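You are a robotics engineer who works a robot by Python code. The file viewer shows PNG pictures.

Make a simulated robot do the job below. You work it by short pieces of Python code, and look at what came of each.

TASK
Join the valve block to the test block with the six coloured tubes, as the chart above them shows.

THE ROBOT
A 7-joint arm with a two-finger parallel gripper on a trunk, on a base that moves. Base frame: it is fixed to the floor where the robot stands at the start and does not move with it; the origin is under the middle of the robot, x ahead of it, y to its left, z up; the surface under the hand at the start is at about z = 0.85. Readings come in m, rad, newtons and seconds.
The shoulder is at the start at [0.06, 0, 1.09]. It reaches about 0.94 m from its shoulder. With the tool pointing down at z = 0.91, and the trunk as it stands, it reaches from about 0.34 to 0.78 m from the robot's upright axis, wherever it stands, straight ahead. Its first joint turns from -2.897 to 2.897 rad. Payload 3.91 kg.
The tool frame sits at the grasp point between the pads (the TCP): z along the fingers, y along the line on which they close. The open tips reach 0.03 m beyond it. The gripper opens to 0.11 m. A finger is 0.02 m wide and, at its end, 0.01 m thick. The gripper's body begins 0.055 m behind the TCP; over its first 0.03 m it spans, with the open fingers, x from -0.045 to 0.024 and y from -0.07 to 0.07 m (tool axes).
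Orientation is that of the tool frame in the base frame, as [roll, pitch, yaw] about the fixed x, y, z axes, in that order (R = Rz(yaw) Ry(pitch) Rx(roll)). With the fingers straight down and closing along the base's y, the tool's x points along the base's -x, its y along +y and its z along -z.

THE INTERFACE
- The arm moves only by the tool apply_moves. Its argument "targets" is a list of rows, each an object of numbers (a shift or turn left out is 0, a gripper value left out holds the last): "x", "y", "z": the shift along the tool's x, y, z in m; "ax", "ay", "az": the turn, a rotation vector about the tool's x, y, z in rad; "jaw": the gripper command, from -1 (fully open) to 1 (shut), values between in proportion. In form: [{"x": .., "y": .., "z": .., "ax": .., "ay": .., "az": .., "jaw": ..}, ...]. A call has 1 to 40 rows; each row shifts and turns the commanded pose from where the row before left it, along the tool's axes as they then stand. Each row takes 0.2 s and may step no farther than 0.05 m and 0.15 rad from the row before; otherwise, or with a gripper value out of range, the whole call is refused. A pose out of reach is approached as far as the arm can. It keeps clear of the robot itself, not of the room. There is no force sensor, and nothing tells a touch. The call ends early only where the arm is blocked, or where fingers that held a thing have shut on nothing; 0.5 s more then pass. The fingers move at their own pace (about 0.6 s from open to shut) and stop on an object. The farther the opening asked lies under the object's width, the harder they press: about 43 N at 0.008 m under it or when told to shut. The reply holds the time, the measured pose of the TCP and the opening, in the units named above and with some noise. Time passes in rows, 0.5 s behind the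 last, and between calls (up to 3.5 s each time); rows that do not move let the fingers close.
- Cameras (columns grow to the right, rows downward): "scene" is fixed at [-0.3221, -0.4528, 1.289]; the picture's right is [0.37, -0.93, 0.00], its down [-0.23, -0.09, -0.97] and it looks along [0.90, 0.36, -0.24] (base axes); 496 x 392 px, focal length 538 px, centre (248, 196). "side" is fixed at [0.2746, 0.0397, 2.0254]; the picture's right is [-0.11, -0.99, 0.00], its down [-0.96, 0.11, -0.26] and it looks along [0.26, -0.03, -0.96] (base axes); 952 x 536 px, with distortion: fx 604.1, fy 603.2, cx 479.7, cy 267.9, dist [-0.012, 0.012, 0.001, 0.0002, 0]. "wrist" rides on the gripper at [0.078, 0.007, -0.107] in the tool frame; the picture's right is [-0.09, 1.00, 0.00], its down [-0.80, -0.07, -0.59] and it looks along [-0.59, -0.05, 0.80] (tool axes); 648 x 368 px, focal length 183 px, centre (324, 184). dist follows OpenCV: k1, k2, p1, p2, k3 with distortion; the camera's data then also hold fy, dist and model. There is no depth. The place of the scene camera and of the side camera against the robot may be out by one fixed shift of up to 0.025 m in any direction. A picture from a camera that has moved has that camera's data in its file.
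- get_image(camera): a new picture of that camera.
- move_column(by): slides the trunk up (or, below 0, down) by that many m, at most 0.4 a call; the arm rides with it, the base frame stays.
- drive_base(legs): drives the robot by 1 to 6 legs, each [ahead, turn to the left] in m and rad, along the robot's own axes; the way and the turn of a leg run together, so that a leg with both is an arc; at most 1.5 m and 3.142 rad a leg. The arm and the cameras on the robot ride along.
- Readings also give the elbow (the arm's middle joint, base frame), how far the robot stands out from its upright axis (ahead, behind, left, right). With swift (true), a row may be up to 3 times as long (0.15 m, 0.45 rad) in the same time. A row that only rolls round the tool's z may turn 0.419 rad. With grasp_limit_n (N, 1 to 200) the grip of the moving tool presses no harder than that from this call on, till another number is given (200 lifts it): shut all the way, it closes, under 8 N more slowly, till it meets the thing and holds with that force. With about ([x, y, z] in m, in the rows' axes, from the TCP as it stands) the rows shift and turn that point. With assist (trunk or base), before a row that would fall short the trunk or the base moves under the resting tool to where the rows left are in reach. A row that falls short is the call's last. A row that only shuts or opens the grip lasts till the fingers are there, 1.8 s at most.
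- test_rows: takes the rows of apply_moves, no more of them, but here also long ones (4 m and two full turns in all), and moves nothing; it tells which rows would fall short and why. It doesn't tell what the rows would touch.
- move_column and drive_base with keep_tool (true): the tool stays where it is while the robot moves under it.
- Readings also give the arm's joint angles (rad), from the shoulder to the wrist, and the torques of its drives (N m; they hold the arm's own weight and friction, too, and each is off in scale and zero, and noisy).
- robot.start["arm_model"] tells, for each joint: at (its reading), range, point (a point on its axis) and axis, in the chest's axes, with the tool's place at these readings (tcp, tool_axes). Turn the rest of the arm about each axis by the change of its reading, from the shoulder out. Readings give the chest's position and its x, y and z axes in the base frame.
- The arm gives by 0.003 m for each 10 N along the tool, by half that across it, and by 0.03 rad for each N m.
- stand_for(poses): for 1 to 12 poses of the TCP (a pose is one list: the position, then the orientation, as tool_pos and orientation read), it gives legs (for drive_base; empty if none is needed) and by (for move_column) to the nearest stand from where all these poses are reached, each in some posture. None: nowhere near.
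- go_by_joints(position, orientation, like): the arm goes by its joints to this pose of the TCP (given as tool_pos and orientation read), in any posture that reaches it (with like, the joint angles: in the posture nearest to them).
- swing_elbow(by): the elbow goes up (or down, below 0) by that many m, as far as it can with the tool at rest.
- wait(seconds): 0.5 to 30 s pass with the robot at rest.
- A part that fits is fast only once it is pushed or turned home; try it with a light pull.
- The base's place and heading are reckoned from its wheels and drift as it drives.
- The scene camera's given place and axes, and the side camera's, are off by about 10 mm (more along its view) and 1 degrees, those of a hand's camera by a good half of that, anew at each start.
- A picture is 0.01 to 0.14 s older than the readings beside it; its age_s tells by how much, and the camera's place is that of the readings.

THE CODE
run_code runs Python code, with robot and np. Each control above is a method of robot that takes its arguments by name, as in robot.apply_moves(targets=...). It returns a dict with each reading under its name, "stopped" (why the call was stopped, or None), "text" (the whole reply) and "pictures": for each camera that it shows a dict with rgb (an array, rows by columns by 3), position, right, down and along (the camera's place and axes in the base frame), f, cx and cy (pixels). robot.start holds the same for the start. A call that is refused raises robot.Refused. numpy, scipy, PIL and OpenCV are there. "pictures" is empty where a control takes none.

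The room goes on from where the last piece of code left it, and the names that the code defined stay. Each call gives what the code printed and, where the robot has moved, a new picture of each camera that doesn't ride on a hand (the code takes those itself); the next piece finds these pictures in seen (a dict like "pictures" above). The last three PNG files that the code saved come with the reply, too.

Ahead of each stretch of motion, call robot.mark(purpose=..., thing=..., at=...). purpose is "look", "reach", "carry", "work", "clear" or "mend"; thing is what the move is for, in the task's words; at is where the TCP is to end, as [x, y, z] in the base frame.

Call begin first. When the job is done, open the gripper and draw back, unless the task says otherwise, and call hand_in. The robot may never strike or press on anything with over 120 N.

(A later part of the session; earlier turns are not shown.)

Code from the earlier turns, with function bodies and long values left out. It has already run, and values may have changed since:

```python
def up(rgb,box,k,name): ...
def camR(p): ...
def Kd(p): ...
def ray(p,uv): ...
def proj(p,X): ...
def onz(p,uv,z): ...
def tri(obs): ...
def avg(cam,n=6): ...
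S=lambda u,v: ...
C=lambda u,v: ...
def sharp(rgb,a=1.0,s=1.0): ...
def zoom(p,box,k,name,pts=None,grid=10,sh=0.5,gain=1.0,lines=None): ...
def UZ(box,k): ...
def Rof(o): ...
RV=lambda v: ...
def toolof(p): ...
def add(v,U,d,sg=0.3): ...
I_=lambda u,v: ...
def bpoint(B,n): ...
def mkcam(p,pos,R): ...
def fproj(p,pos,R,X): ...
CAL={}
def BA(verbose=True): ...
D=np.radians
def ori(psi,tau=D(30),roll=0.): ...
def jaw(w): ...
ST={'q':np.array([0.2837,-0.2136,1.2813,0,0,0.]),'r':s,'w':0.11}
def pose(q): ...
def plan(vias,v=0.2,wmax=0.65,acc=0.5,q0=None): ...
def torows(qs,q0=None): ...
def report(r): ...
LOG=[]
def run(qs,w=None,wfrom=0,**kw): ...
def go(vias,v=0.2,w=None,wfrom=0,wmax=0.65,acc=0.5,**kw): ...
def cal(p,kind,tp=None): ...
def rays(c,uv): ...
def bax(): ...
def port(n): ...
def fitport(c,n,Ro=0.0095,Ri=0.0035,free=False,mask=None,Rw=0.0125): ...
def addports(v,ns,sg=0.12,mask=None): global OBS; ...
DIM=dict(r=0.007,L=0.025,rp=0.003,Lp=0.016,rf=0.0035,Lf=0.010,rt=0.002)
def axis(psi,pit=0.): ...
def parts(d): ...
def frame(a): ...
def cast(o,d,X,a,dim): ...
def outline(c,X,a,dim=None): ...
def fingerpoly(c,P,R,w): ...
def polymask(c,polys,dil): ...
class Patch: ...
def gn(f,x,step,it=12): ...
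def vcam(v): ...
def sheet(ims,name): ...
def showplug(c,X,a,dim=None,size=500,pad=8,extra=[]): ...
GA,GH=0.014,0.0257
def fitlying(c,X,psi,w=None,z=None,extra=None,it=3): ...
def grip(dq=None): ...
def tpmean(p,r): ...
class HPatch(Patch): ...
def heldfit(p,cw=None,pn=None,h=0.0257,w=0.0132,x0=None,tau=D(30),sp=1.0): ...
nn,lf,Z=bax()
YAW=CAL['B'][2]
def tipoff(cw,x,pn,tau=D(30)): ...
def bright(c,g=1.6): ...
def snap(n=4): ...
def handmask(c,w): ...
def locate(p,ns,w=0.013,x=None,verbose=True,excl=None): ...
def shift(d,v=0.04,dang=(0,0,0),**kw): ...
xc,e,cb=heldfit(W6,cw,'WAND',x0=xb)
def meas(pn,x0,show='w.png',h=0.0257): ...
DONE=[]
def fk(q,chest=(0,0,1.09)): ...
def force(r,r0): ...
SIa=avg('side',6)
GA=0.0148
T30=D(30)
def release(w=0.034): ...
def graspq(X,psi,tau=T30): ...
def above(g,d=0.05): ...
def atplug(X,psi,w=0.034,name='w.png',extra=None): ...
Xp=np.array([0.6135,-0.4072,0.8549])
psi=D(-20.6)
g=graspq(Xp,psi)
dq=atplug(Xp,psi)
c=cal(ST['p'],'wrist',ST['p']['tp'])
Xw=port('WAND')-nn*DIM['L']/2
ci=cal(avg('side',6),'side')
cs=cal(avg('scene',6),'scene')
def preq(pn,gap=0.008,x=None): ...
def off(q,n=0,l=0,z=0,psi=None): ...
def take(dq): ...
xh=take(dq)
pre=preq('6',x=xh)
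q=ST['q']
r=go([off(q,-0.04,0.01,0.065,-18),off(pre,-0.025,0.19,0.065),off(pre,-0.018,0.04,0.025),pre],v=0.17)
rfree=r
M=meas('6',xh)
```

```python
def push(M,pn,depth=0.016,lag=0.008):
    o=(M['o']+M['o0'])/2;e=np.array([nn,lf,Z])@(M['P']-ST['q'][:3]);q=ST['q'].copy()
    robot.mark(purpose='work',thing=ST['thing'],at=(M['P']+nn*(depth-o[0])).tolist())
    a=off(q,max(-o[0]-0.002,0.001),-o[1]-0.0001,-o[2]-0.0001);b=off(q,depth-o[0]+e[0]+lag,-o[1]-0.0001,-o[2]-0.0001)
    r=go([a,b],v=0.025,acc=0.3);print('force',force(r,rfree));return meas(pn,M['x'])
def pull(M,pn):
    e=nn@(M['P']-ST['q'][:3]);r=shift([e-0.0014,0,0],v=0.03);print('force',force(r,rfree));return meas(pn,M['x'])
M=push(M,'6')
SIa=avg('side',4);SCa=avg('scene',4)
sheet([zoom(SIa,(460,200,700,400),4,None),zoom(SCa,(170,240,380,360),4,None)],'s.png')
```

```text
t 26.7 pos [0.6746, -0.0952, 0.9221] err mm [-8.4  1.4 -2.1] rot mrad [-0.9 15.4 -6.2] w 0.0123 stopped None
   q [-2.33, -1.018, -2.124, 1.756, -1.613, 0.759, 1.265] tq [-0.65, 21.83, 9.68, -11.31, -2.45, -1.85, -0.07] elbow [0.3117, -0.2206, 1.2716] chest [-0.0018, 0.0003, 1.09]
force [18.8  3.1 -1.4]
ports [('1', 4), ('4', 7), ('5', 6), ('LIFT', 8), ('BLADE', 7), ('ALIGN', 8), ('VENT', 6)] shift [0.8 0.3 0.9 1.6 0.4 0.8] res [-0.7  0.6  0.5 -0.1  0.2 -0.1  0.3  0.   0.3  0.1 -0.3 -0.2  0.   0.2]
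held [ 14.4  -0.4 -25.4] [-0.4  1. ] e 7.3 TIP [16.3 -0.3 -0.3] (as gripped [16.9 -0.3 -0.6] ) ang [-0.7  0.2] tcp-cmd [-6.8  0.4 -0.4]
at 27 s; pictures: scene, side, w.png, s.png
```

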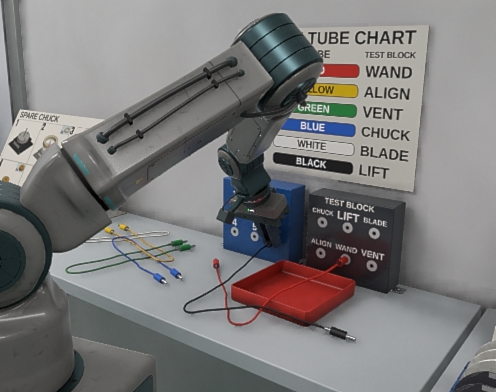

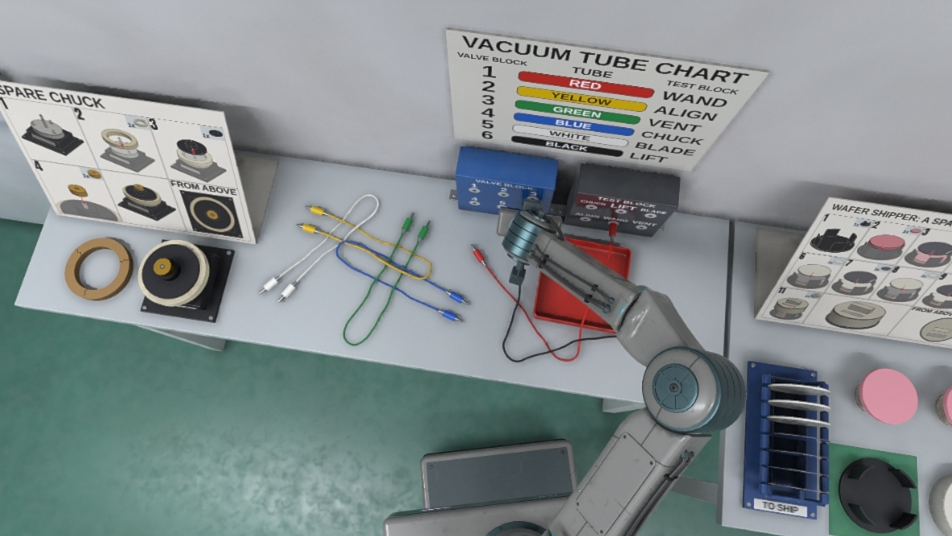

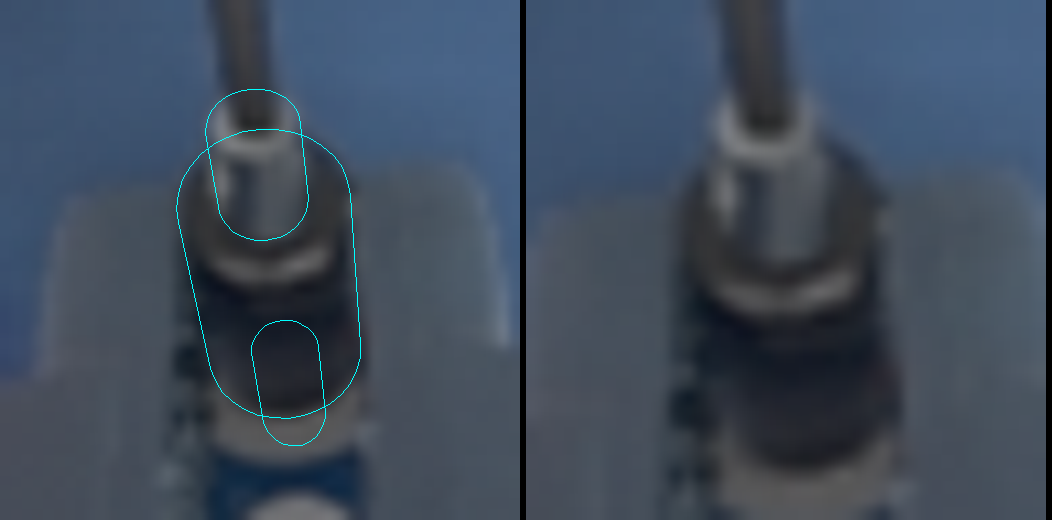

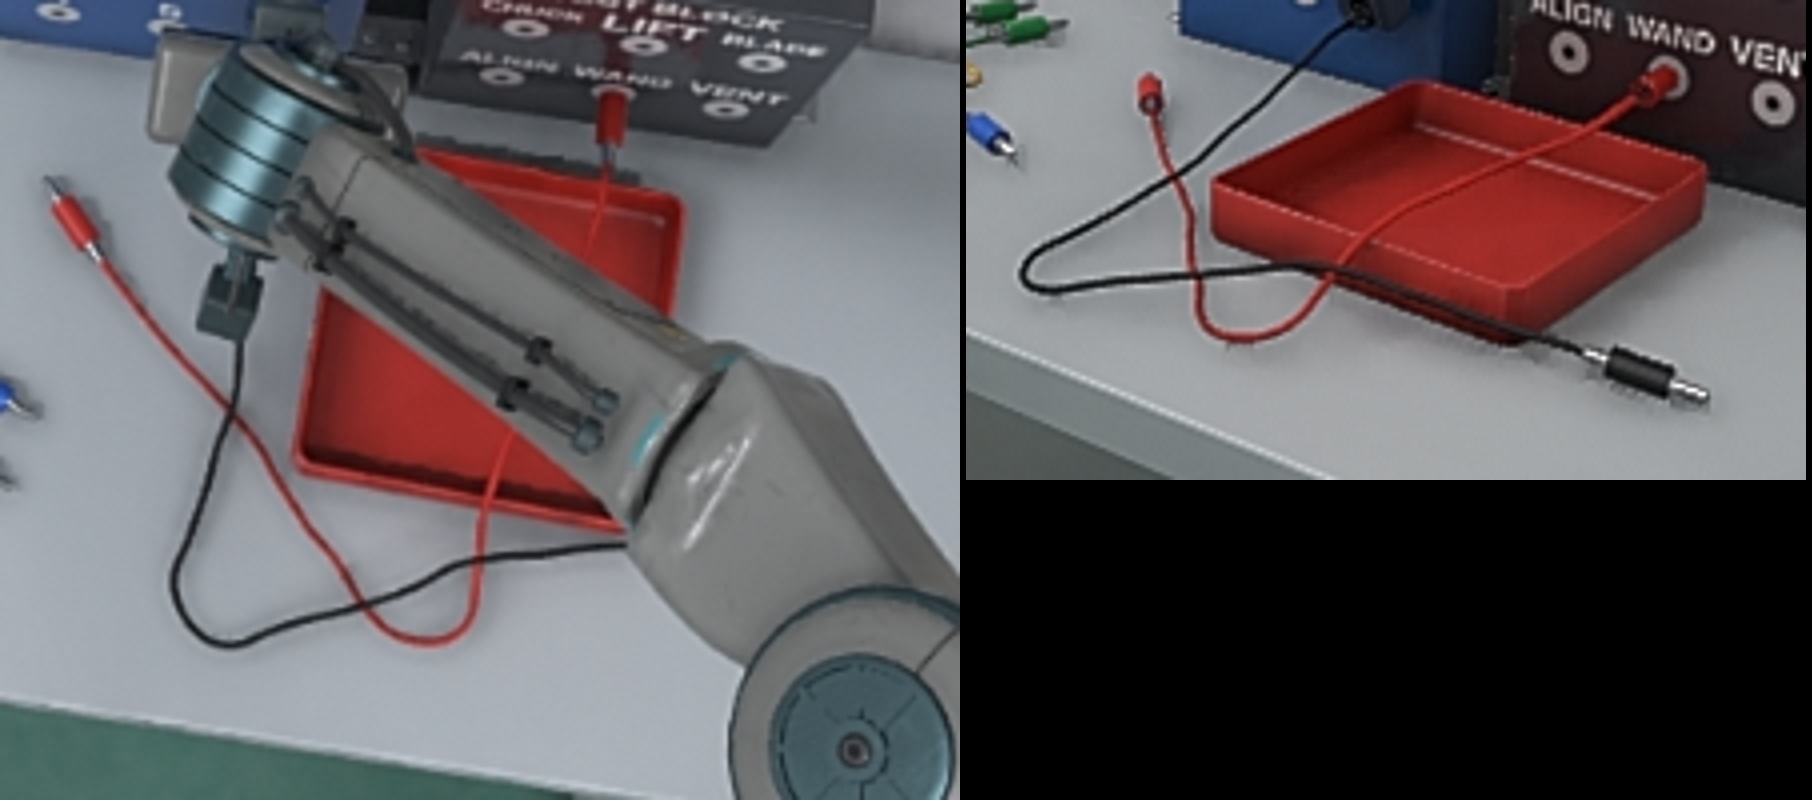

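```python
M=pull(M,'6')
SIa=avg('side',4);SCa=avg('scene',6);ci=cal(SIa,'side');cs=cal(SCa,'scene')
BF=lambda X:(np.array([nn,lf,Z])@(np.array(X)-port('WAND')*[1,1,0])).round(4)
U=UZ((440,200),5);TR0=[onz(ci,U(*q),0.88) for q in((585,243),(1018,292),(990,728),(536,672))];print('tray0',[BF(x) for x in TR0])
U=UZ((460,200),4);print('tray now',[BF(onz(ci,U(*q),0.88)) for q in((688,194),(292,472))])
U=UZ((170,240),4);ZP=0.8555
a=onz(cs,U(1708,397),ZP);b=onz(cs,U(1586,353),ZP);psi=np.arctan2(*(a-b)[1::-1])
Xp,psi,e=fitlying(cs,onz(cs,U(1639,372),ZP),psi);print(Xp,np.degrees(psi),e,BF(Xp),'near right corner',BF(onz(cs,U(1517,290),0.88)))
showplug(cs,Xp,axis(psi)).save('s.png')
GH=0.0263;g=graspq(Xp,psi);q=ST['q']
path=[off(q,-0.022,0,0.035),off(q,-0.07,-0.06,0.075,-35),above(g,0.07),g]
print(robot.test_rows(targets=torows(plan(path,v=0.15)))['text'])
```

```text
t 27.5 pos [0.6743, -0.0953, 0.9219] err mm [-0.8 -0.8 -2.3] rot mrad [-1.8  5.2 -4.2] w 0.0123 stopped None
   q [-2.325, -1.011, -2.124, 1.772, -1.634, 0.75, 1.288] tq [-0.32, 20.74, 8.02, -5.29, -0.73, -0.74, -0.06] elbow [0.3103, -0.2192, 1.2752] chest [-0.0001, 0.0001, 1.0903]
force [ 4.   1.5 -0.5]
ports [('1', 5), ('4', 8), ('5', 7), ('LIFT', 9), ('BLADE', 7), ('ALIGN', 8), ('VENT', 6)] shift [1.7 0.6 1.  2.3 0.6 0.6] res [-1.1  0.7  0.7 -0.1  0.4 -0.1  0.5  0.2  0.3  0.2 -0.4 -0.3 -0.1  0.1]
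held [ 14.4  -0.4 -25.4] [-0.4  1. ] e 6.9 TIP [16.3 -0.4 -0.2] (as gripped [16.3 -0.4 -0.2] ) ang [-0.6  0.7] tcp-cmd [ 1.2  0.3 -0.7]
tray0 [array([-0.063 ,  0.1017,  0.88  ]), array([-0.0569, -0.0691,  0.88  ]), array([-0.2305, -0.0725,  0.88  ]), array([-0.2355,  0.0998,  0.88  ])]
tray now [array([-0.0401, -0.0448,  0.88  ]), array([-0.2083,  0.1305,  0.88  ])]
Traceback (most recent call last):
  File "code21", line 9, in <module>
    Xp,psi,e=fitlying(cs,onz(cs,U(1639,372),ZP),psi);print(Xp,np.degrees(psi),e,BF(Xp),'near right corner',BF(onz(cs,U(1517,290),0.88)))
             ~~~~~~~~^^^^^^^^^^^^^^^^^^^^^^^^^^^^^^^
  File "code10", line 15, in fitlying
    p=Patch(c,np.r_[x[:2],z],axis(x[2]),ex,dil=2+it-i);x,e=gn(lambda x:p.res(np.r_[x[:2],z],axis(x[2]),DIM),x,[3e-4,3e-4,.015])
  File "code9", line 44, in __init__
    u0,u1,v0,v1=max(us.min()-2,0),min(us.max()+3,W),max(vs.min()-2,0),min(vs.max()+3,H)
                    ~~~~~~^^
ValueError: zero-size array to reduction operation minimum which has no identity
at 27 s; pictures: scene, side, w.png
```

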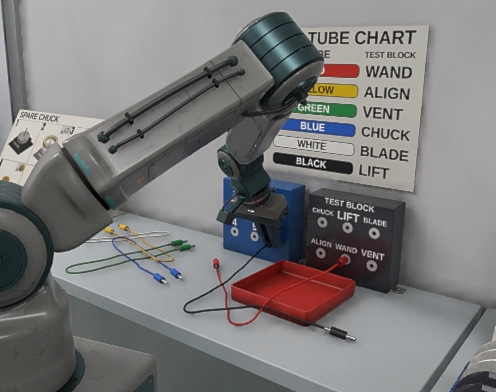

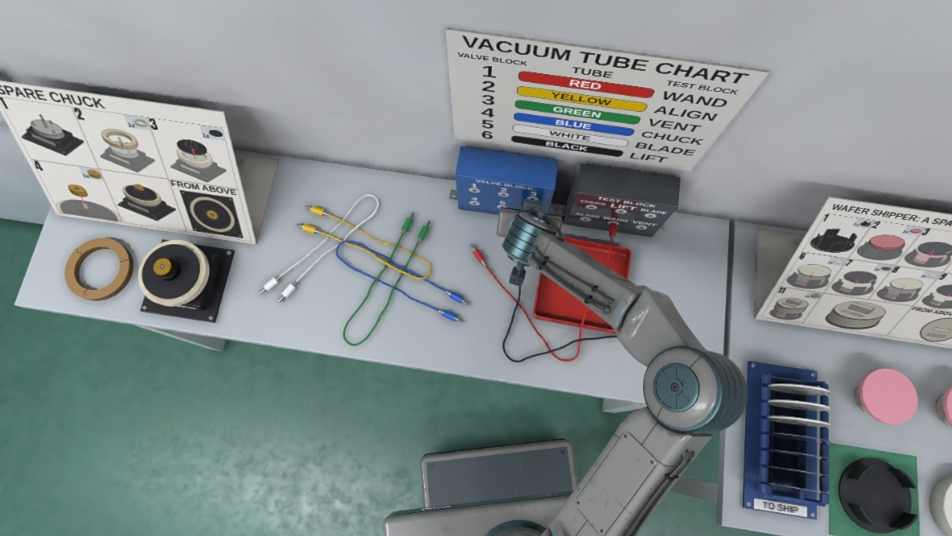

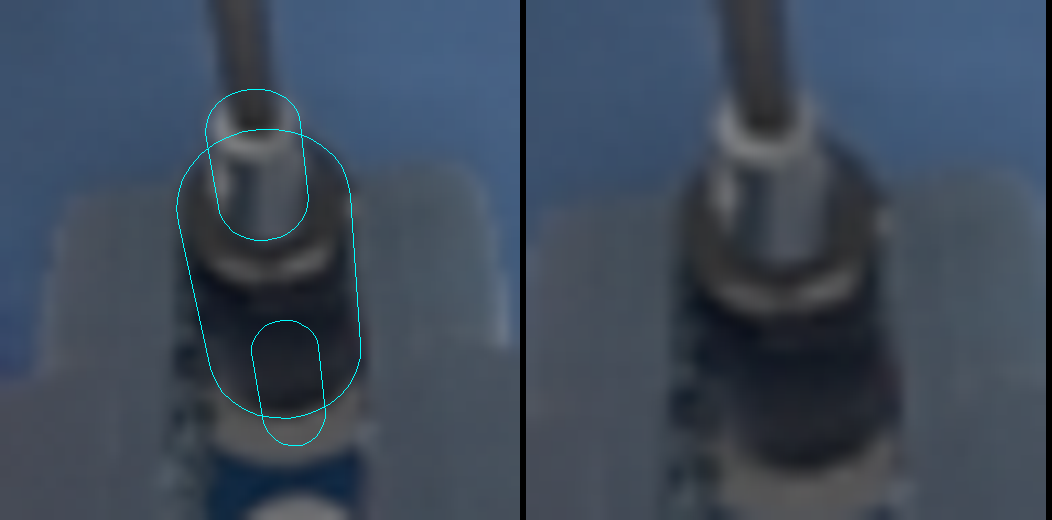

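```python
r=shift([-0.0027,0,0],v=0.03);print('force',force(r,rfree));M=meas('6',M['x'])
U=lambda u,v:UZ((170,240),4)(u-966,v)
a=onz(cs,U(1708,397),ZP);b=onz(cs,U(1586,353),ZP);psi=np.arctan2(*(a-b)[1::-1])
Xp,psi,e=fitlying(cs,onz(cs,U(1639,372),ZP),psi);print(Xp,np.degrees(psi),e,BF(Xp),'near right corner',BF(onz(cs,U(1517,290),0.88)))
showplug(cs,Xp,axis(psi)).save('s.png')
GH=0.0263;g=graspq(Xp,psi);q=ST['q']
path=[off(q,-0.022,0,0.035),off(q,-0.07,-0.06,0.075,-35),above(g,0.07),g]
print(robot.test_rows(targets=torows(plan(path,v=0.15)))['text'])
print([l[1]['robot x, y, heading'] for l in LOG])
```

```text
t 28.0 pos [0.6741, -0.0952, 0.9217] err mm [ 1.7 -1.4 -2.5] rot mrad [-4.8  0.9 -5.2] w 0.0123 stopped None
   q [-2.323, -1.007, -2.126, 1.778, -1.648, 0.747, 1.302] tq [-0.72, 19.63, 7.56, -1.77, 0.43, -0.37, -0.08] elbow [0.3101, -0.218, 1.2737] chest [0.0004, 0.0, 1.0903]
force [-4.5  1.5 -0.4]
ports [('1', 4), ('4', 8), ('5', 7), ('LIFT', 8), ('BLADE', 7), ('ALIGN', 8), ('VENT', 7)] shift [1.4 0.3 1.3 2.  0.3 0.6] res [-0.8  0.6  0.6 -0.1  0.2 -0.   0.4  0.1  0.2  0.1 -0.3 -0.2  0.1  0.1]
held [ 14.4  -0.4 -25.4] [-0.4  1. ] e 6.6 TIP [16.3 -0.4 -0.1] (as gripped [16.3 -0.4 -0.1] ) ang [-0.6  1. ] tcp-cmd [ 3.7  0.3 -0.9]
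[ 0.4388 -0.2978  0.8555] -106.51511086994523 16.881235624110722 [-0.2032 -0.0916  0.8555] near right corner [-0.2129 -0.0395  0.88  ]
every row is in reach
[[0.0029, 0.0003, 0.0], [0.0029, 0.0003, 0.0], [0.0029, 0.0003, 0.0], [0.0029, 0.0003, 0.0], [0.0029, 0.0003, 0.0], [0.0029, 0.0003, 0.0], [0.0027, 0.0003, 0.0], [0.0029, 0.0003, 0.0], [0.0027, 0.0003, 0.0], [0.0032, 0.0003, 0.0], [0.0029, 0.0003, 0.0], [0.0029, 0.0003, 0.0], [0.0028, 0.0003, 0.0], [0.0029, 0.0003, 0.0], [0.0027, 0.0003, 0.0], [0.0032, 0.0003, 0.0], [0.0031, 0.0003, 0.0]]
at 28 s; pictures: scene, side, w.png, s.png
```

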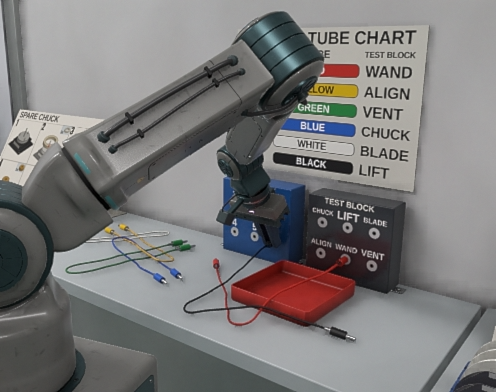

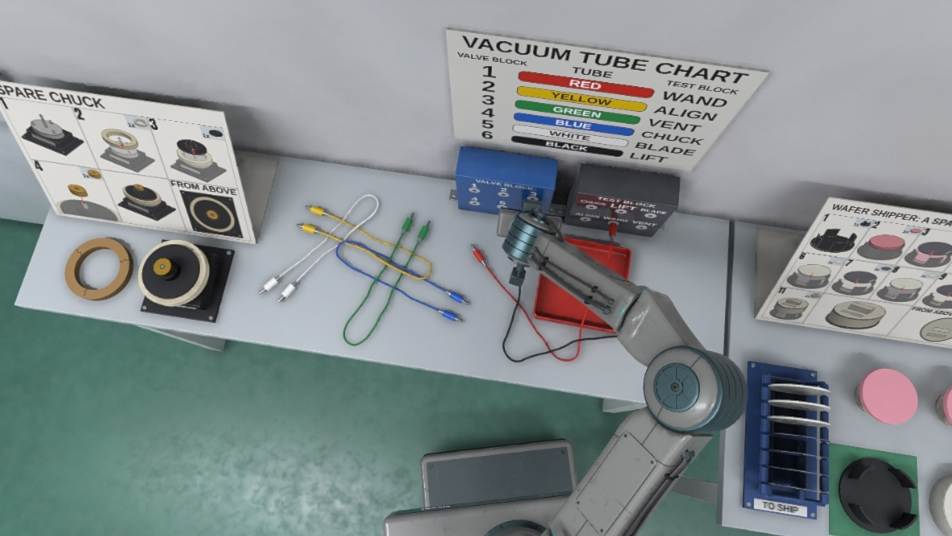

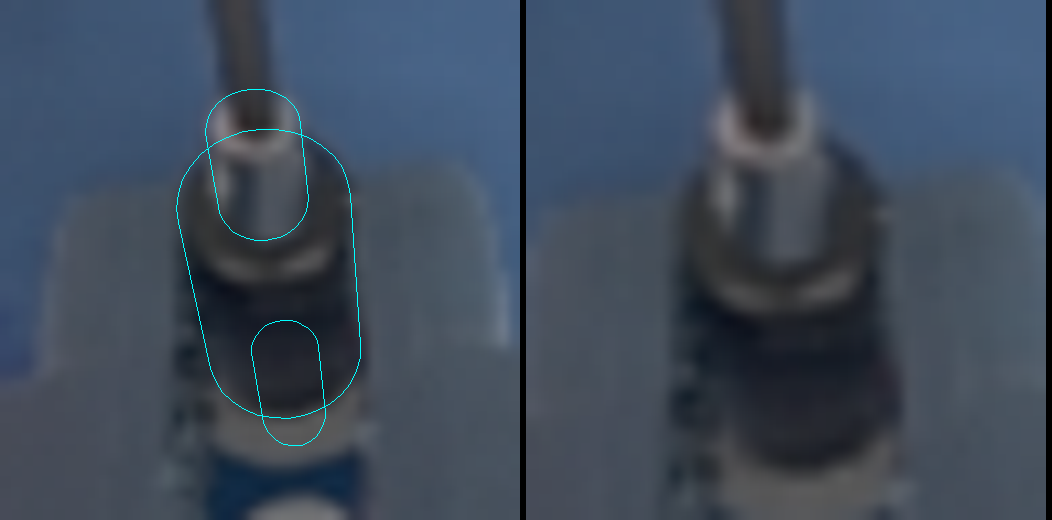

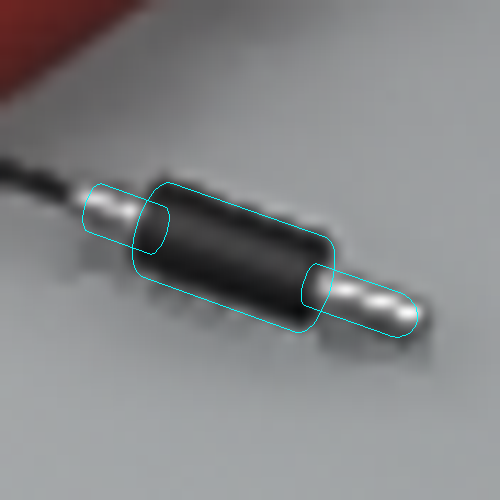

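```python
DONE.append('6');release()
psi=D(-101);g=graspq(Xp,psi);q=ST['q']
robot.mark(purpose='reach',thing='black tube',at=g[:3].tolist())
r=go([off(q,-0.022,0,0.035),off(q,-0.07,-0.06,0.07,-35),above(g,0.045)],v=0.16)
def multifit(cams,X,psi,pit=0.,ex=None,zs=0.001,z0=None,it=3):
    x=np.r_[X,psi,pit];ex=ex or [None]*len(cams);z0=X[2] if z0 is None else z0
    for i in range(it):
        Ps=[Patch(c,x[:3],axis(x[3],x[4]),e,dil=2+it-i) for c,e in zip(cams,ex)]
        x,e=gn(lambda x:np.r_[np.concatenate([p.res(x[:3],axis(x[3],x[4]),DIM) for p in Ps]),np.repeat([(x[2]-z0)/zs,x[4]/D(8)],20)],x,[3e-4]*3+[.015]*2)
    return x,e
p=snap();c=cal(p,'wrist',p['tp']);X2,ps,e=fitlying(c,Xp,psi,0.034);print(X2,np.degrees(ps),e)
SCa=avg('scene',4);SIa=avg('side',6);ci=cal(SIa,'side')
x,e=multifit([c,cs],X2,ps,ex=[handmask(c,0.034),None]);print(x[:3],np.degrees(x[3:]),e)
sheet([showplug(k,x[:3],axis(x[3],x[4])) for k in(c,cs,ci)],'s.png');zoom(c,(0,0,648,260),2.4,'w.png')
```

```text
t 28.8 pos [0.6714, -0.0933, 0.9235] err mm [-1.   0.5 -0.7] rot mrad [-5.3 -1.1 -5.2] w 0.0343 stopped None
   q [-2.321, -1.004, -2.126, 1.787, -1.653, 0.747, 1.314] tq [0.38, 20.25, 7.66, -4.31, -0.22, -0.1, -0.09] elbow [0.3082, -0.2205, 1.2742] chest [-0.0003, 0.0002, 1.0903]
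t 32.4 pos [0.4441, -0.2703, 0.9268] err mm [-0.1 -0.3 -0. ] rot mrad [-1.5 -5.5 -4.5] w 0.0343 stopped None
   q [-2.039, -0.78, -2.246, 2.075, -1.412, 1.112, 2.459] tq [-0.12, 17.46, 5.16, -4.0, -0.24, 0.51, -0.06] elbow [0.2143, -0.2384, 1.3449] chest [-0.0001, 0.0003, 1.0901]
[ 0.4351 -0.3019  0.8555] -92.75451901034216 11.881814746039796
[ 0.4357 -0.2986  0.8578] [-95.2463  -7.1917] 12.343517899857417
at 32 s; pictures: scene, side, s.png, w.png
```

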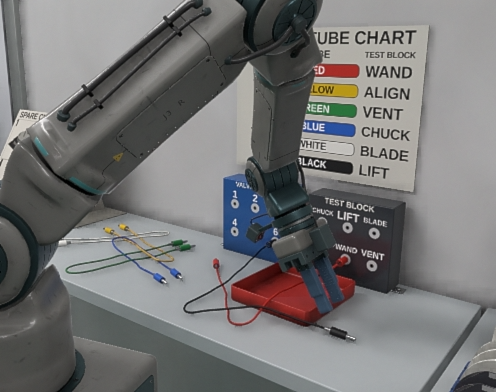

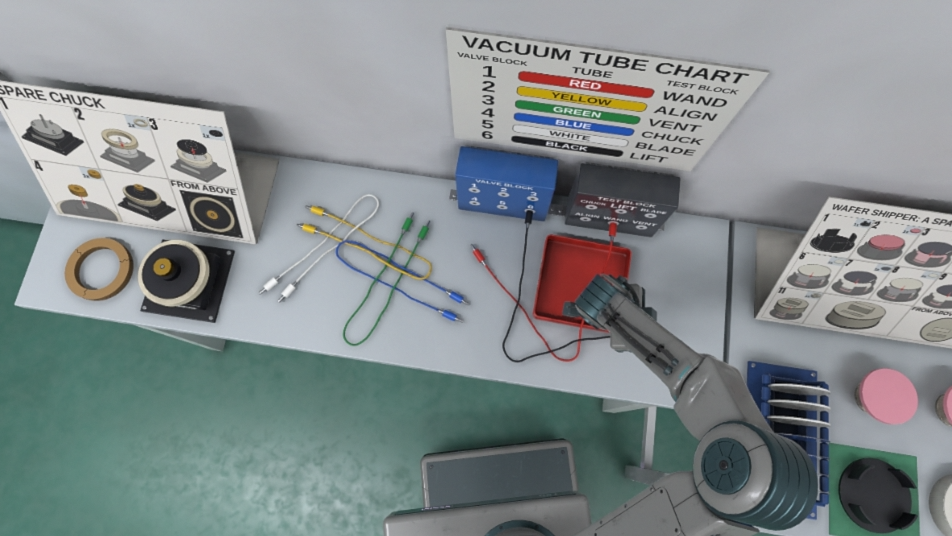

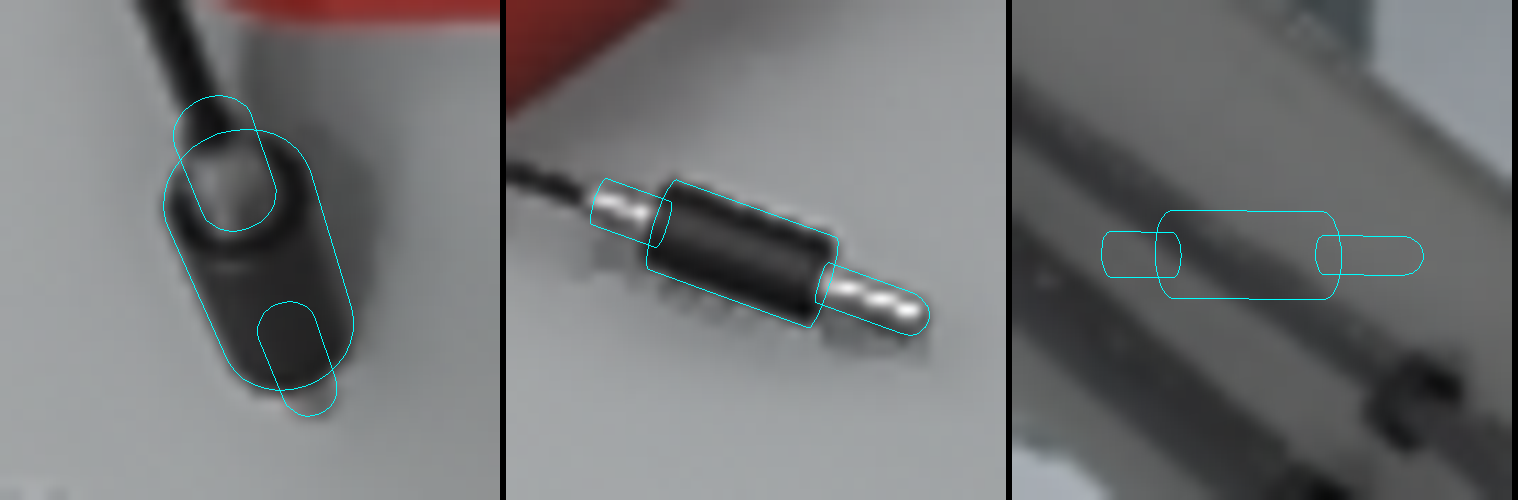

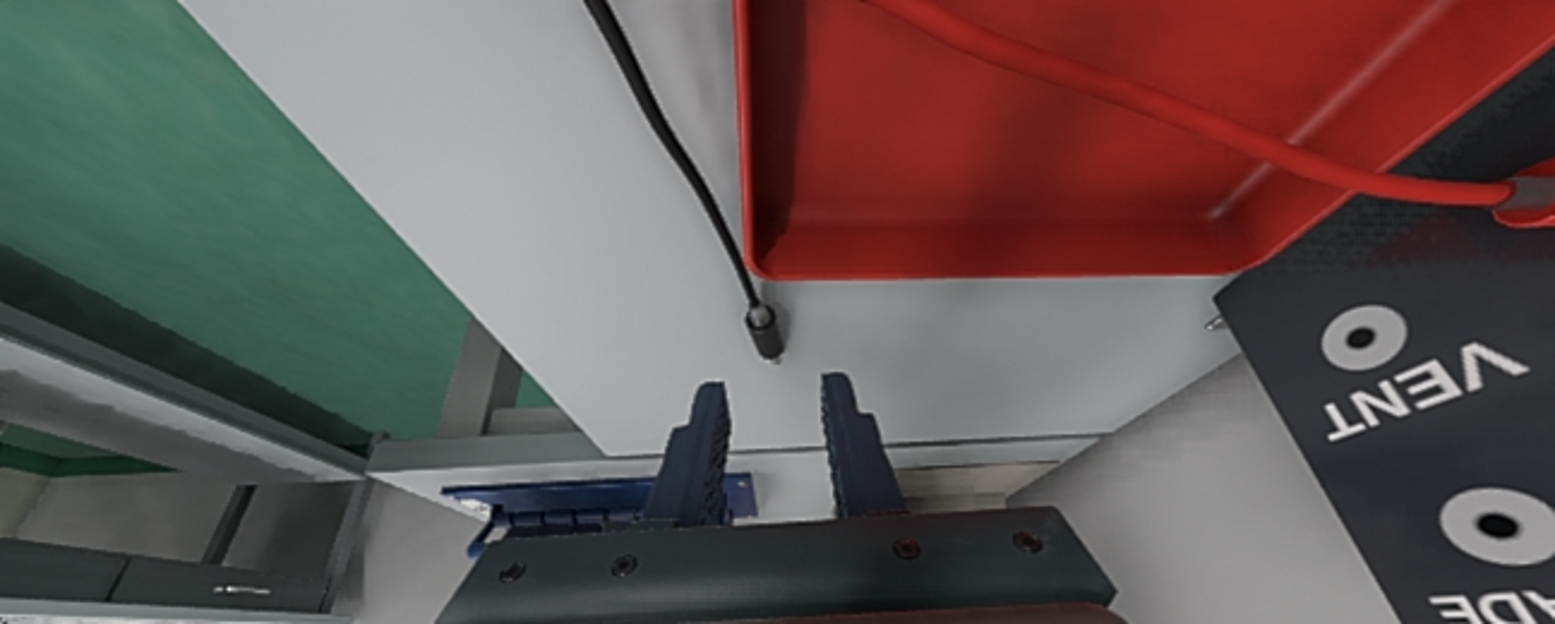

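```python
def graspq(X,psi,pit=0.,h=0.0255):
    P=X-frame(axis(psi,pit))@[GA,0,-h];tau=T30+pit
    P[2]=max(P[2],0.8507+0.03*np.cos(tau)+0.01*np.sin(tau));return np.r_[P,psi,tau,0]
xk=x.copy();cpre=c;g=graspq(x[:3],x[3]+D(1),x[4])
robot.mark(purpose='reach',thing='black tube',at=g[:3].tolist())
r=go([g],v=0.08)
p=snap();c=cal(p,'wrist',p['tp']);x,e=multifit([c,cpre,cs],xk[:3],xk[3],xk[4],ex=[handmask(c,0.034),handmask(cpre,0.034),None]);print(x[:3],np.degrees(x[3:]),e)
g2=graspq(x[:3],x[3],x[4]);print((g2[:3]-p['tp'][0])*1000,np.degrees(g2[3:]-g[3:]))
sheet([showplug(k,x[:3],axis(x[3],x[4])) for k in(c,cpre,cs)],'s.png')
def depthfit(cams,pn):
    X0=port(pn)-nn*DIM['L']/2;Ps=[Patch(c,X0,nn,dil=3) for c in cams];d=dict(DIM,Lp=0.0031)
    x,e=gn(lambda x:np.concatenate([p.res(X0+nn*x[0],nn,d) for p in Ps]),[0.],[4e-4]);return round(x[0]*1000,1),round(e,1)
cs2=cal(SCa,'scene')
for pn in DONE: print(pn,depthfit([ci],pn),depthfit([cs2],pn))
sheet([showplug(bright(ci,1.4),port(pn)-nn*DIM['L']/2,nn) for pn in DONE],'d.png')
```

```text
t 33.9 pos [0.4361, -0.2874, 0.8843] err mm [-0.5 -0.3 -0.6] rot mrad [ 2.8 -3.5  1.7] w 0.0343 stopped None
   q [-1.904, -0.899, -2.201, 2.082, -1.517, 1.019, 2.325] tq [0.46, 18.12, 6.49, -3.51, -0.22, 0.21, -0.12] elbow [0.1949, -0.2813, 1.309] chest [-0.0003, -0.0001, 1.0903]
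[ 0.4355 -0.2981  0.8577] [-95.2042  -6.9735] 11.34536793143221
[0.2989 1.3692 0.6098] [-0.9579  0.2182  0.    ]
WAND (np.float64(-2.3), np.float64(24.1)) (np.float64(-1.8), np.float64(27.3))
6 (np.float64(-1.5), np.float64(20.3)) (np.float64(0.7), np.float64(20.3))
at 34 s; pictures: scene, side, s.png, d.png
```

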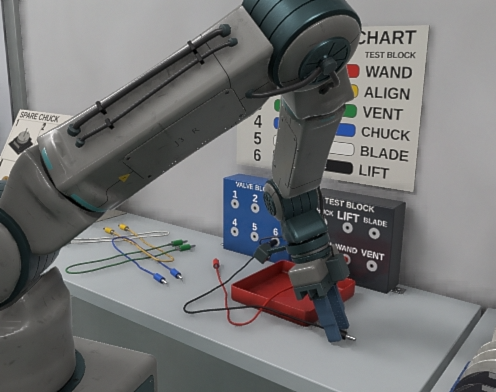

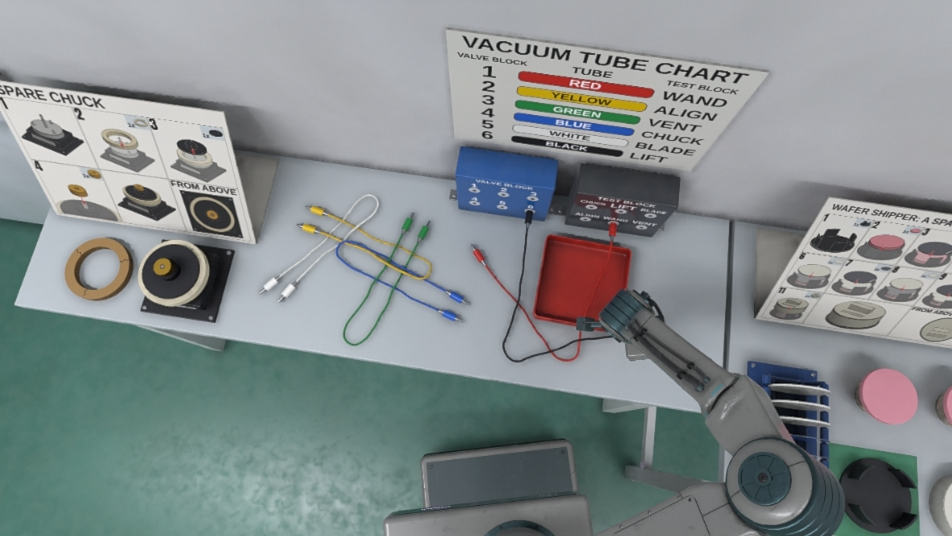

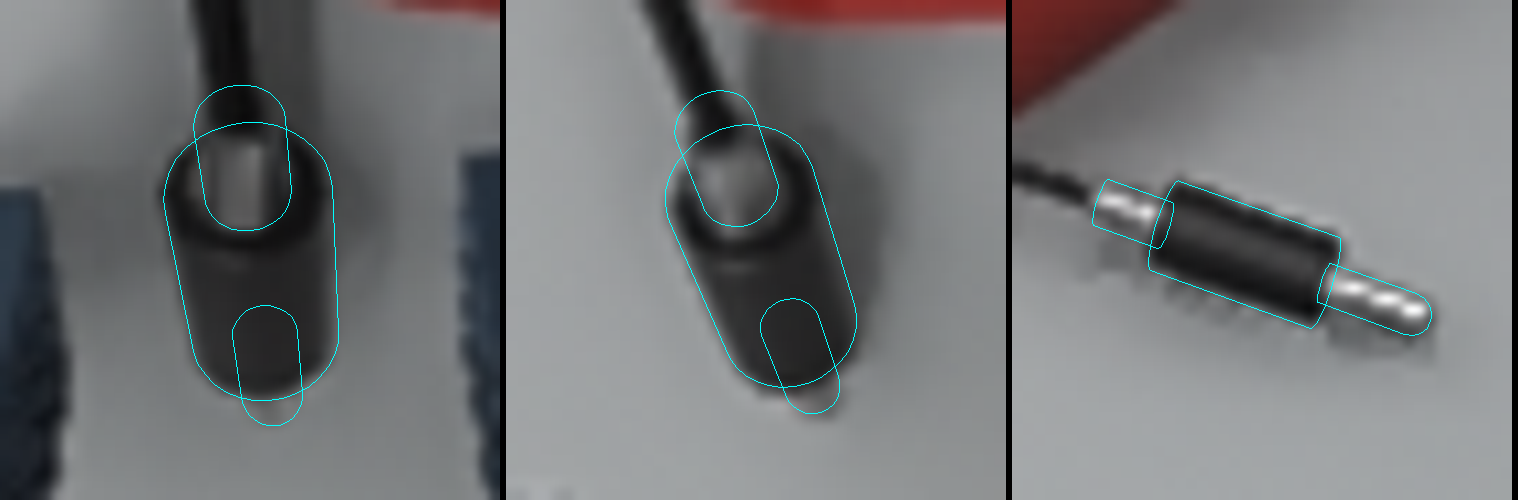

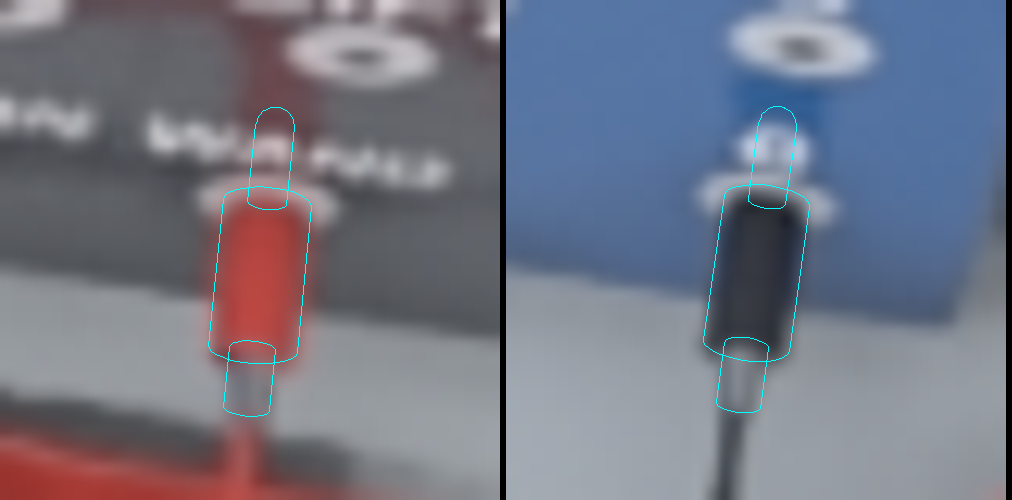

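```python
xh=take([0.0003,0.001,0.0003,D(-0.9)])
pre=preq('LIFT',x=xh);q=ST['q']
robot.mark(purpose='carry',thing='black tube',at=pre[:3].tolist())
v1=off(q,0.01,0.01,0.08,-80);v1[4]=D(26)
path=[v1,off(pre,-0.06,-0.02,0.012,-35),pre];print(len(plan(path,v=0.12)))
r=go(path,v=0.12);rfree=r
M=meas('LIFT',xh)
```

```text
t 34.5 pos [0.4365, -0.2862, 0.8846] err mm [-0.4 -0.1 -0.6] rot mrad [ 2.8 -3.6 -0.6] w 0.012 stopped None
   q [-1.908, -0.899, -2.201, 2.079, -1.51, 1.026, 2.339] tq [0.39, 17.51, 5.63, -2.89, -0.13, 0.27, -0.04] elbow [0.1917, -0.285, 1.3065] chest [-0.0002, 0.0002, 1.0903]
held [ 15.1  -0.  -25.8] [-0.8  0.8] 9.055322279534414
15
t 37.9 pos [0.6088, -0.2485, 0.9892] err mm [-0.2 -0.1 -0.4] rot mrad [ 2.3 -0.  -2.1] w 0.0121 stopped None
   q [-1.866, -0.984, -1.902, 1.822, -1.452, 0.756, 0.841] tq [0.46, 18.46, 8.34, -4.09, -0.33, -0.47, 0.0] elbow [0.1915, -0.2987, 1.2889] chest [-0.0002, 0.0001, 1.0899]
ports [('1', 7), ('2', 7), ('3', 7), ('4', 10), ('5', 7), ('CHUCK', 7), ('BLADE', 6), ('ALIGN', 9), ('VENT', 7)] shift [0.7 0.5 0.4 0.8 0.  2.1] res [-0.1  0.1  0.   0.  -0.3  0.1  0.4 -0.1  0.5 -0.3 -0.5  0.1  0.4  0.1 -0.1 -0.1  0.3  0.1]
held [ 15.8   0.1 -26.2] [0.1 1.2] e 12.0 TIP [-6.4  0.5  0.5] (as gripped [-7.1 -0.   0.7] ) ang [0.1 1.2] tcp-cmd [0.9 0.2 0.3]
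at 38 s; pictures: scene, side, w.png
```

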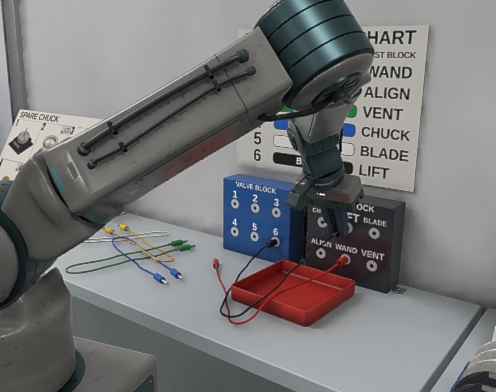

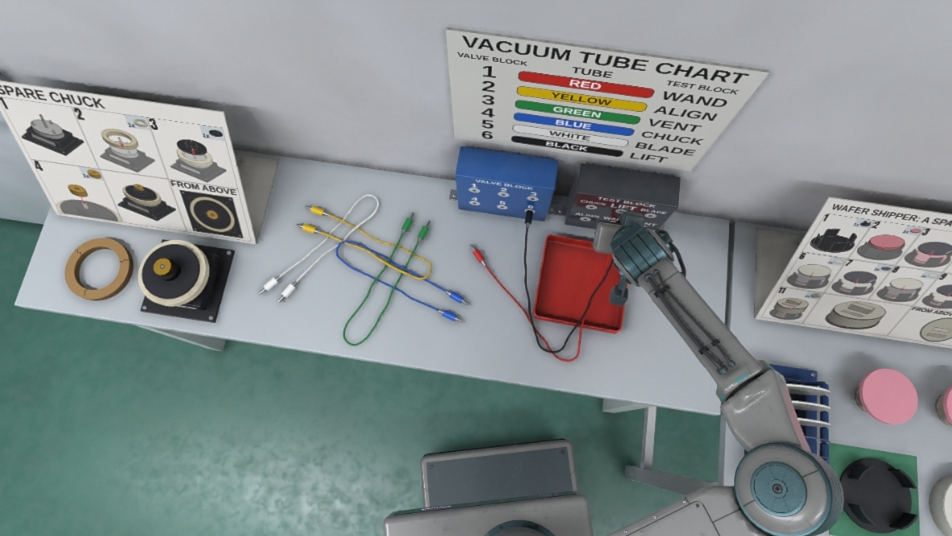

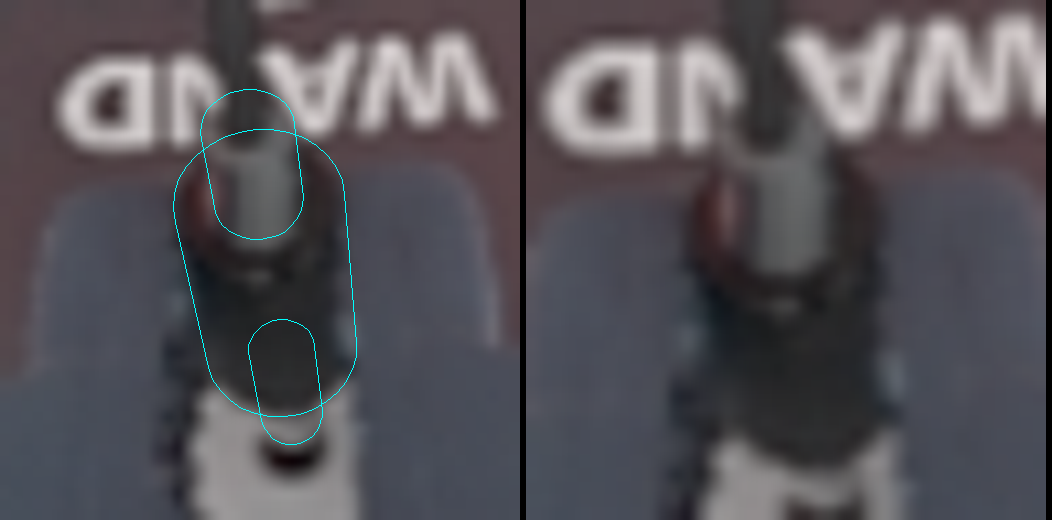

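```python
def pull(M,pn):
    r=ST['r'];lag=0.5*(force(r,rfree)[0]/2600+nn@(ST['q'][:3]-r['tool_pos']))
    r=shift([-lag-0.0016,0,0],v=0.03);print('force',force(r,rfree));return meas(pn,M['x'])
def seat(M,pn):
    M=push(M,pn,lag=0.009)
    if M['o'][0]>14.8e-3 and force(ST['r'],rfree)[0]>17: M=pull(M,pn)
    else: print('NOT SEATED?')
    return M
M=seat(M,'LIFT')
```

```text
t 39.9 pos [0.6288, -0.2543, 0.9911] err mm [-11.7   2.9   2.2] rot mrad [10.3 19.6 -0.7] w 0.0121 stopped None
   q [-1.925, -1.026, -1.909, 1.716, -1.401, 0.806, 0.766] tq [-2.5, 20.23, 11.53, -12.71, -2.87, -4.18, -0.05] elbow [0.2075, -0.2984, 1.276] chest [-0.0034, 0.0013, 1.0903]
force [26.3 -0.2 -0.5]
ports [('2', 8), ('3', 8), ('4', 10), ('5', 8), ('CHUCK', 7), ('BLADE', 5), ('ALIGN', 11), ('VENT', 9)] shift [ 0.3 -0.5  0.   0.3  0.2  0.9] res [ 0.1 -0.  -0.1  0.   0.1  0.1  0.3 -0.1 -0.6  0.2  0.4  0.1 -0.2 -0.2  0.1  0.1]
held [ 15.8  -0.3 -25.9] [-0.3  0.5] e 5.8 TIP [13.9 -0.4  0.6] (as gripped [13.9  0.2  0.7] ) ang [-0.4 -0.7] tcp-cmd [-10.9   0.3   2.1]
NOT SEATED?
at 40 s; pictures: scene, side, w.png
```

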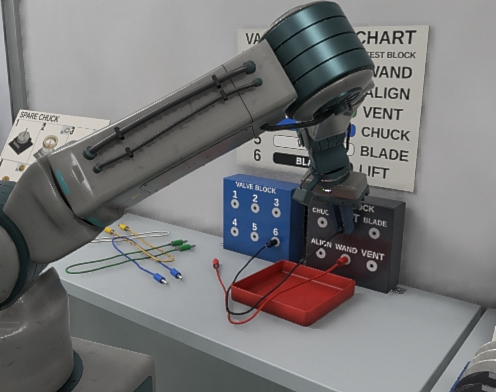

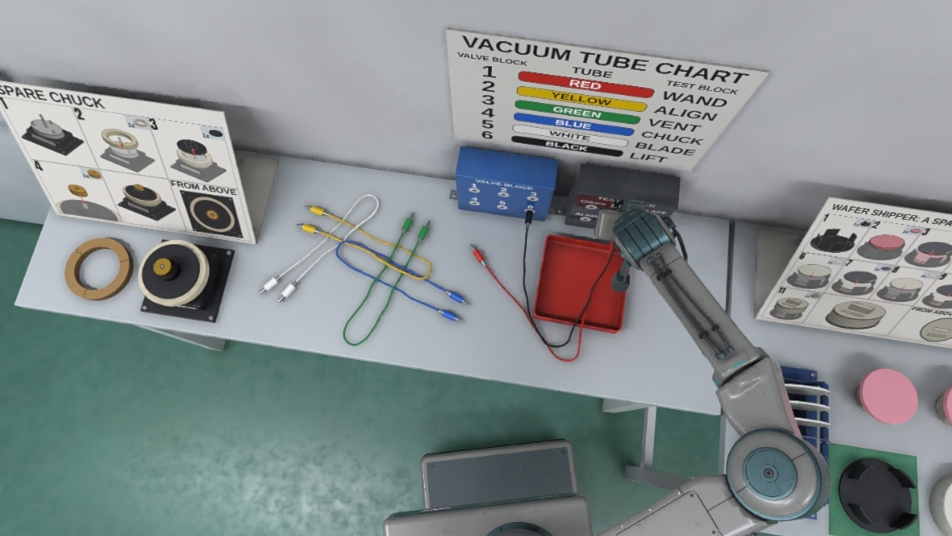

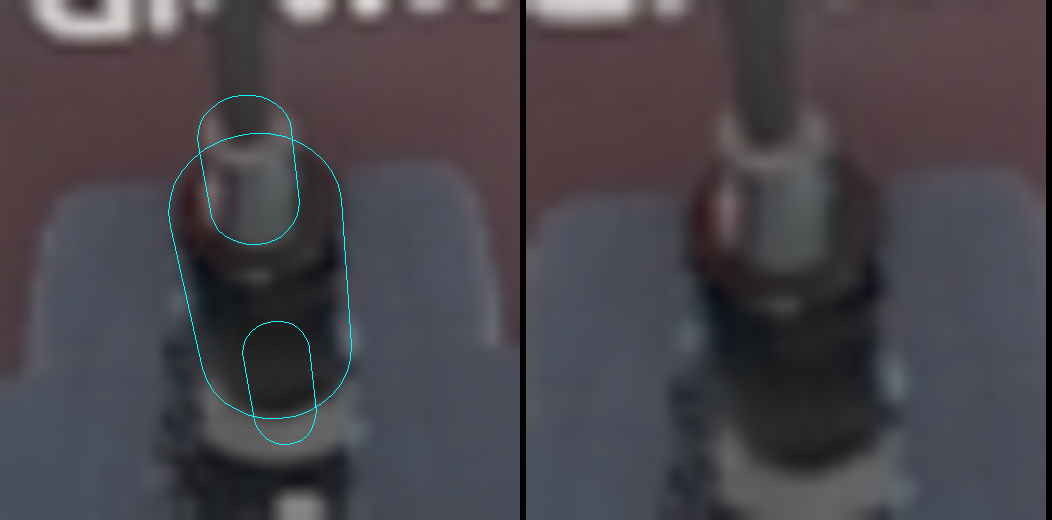

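```python
print(M['P'])
r=shift([0.003,0,0.0003],v=0.015,dang=(0,D(1.0),0));print('force',force(r,rfree));M=meas('LIFT',M['x']);print(M['P'])
```

```text
[ 0.6301 -0.2541  0.991 ]
t 40.5 pos [0.6288, -0.2542, 0.9909] err mm [-14.6   3.8   1.7] rot mrad [ 6.3 35.6 -0.2] w 0.0121 stopped None
   q [-1.929, -1.025, -1.915, 1.719, -1.412, 0.803, 0.773] tq [-2.88, 21.62, 12.18, -14.53, -3.62, -5.44, 0.03] elbow [0.2112, -0.2974, 1.279] chest [-0.0039, 0.0015, 1.0903]
force [33.7 -0.1 -0.5]
ports [('2', 9), ('3', 8), ('4', 10), ('5', 8), ('CHUCK', 7), ('BLADE', 6), ('ALIGN', 11), ('VENT', 9)] shift [ 0.7 -0.1 -0.3  0.9  0.2  1.6] res [-0.  -0.  -0.2  0.1  0.3 -0.   0.4 -0.2 -0.8  0.2  0.5 -0.1 -0.1 -0.4  0.3  0.2]
held [ 15.8  -0.2 -25.9] [-0.2  1.3] e 5.6 TIP [13.9 -0.2  1. ] (as gripped [13.9 -0.4  0.6] ) ang [-0.2  0.3] tcp-cmd [-14.    0.5   1.6]
[ 0.63   -0.2539  0.9908]
at 41 s; pictures: scene, side, w.png
```

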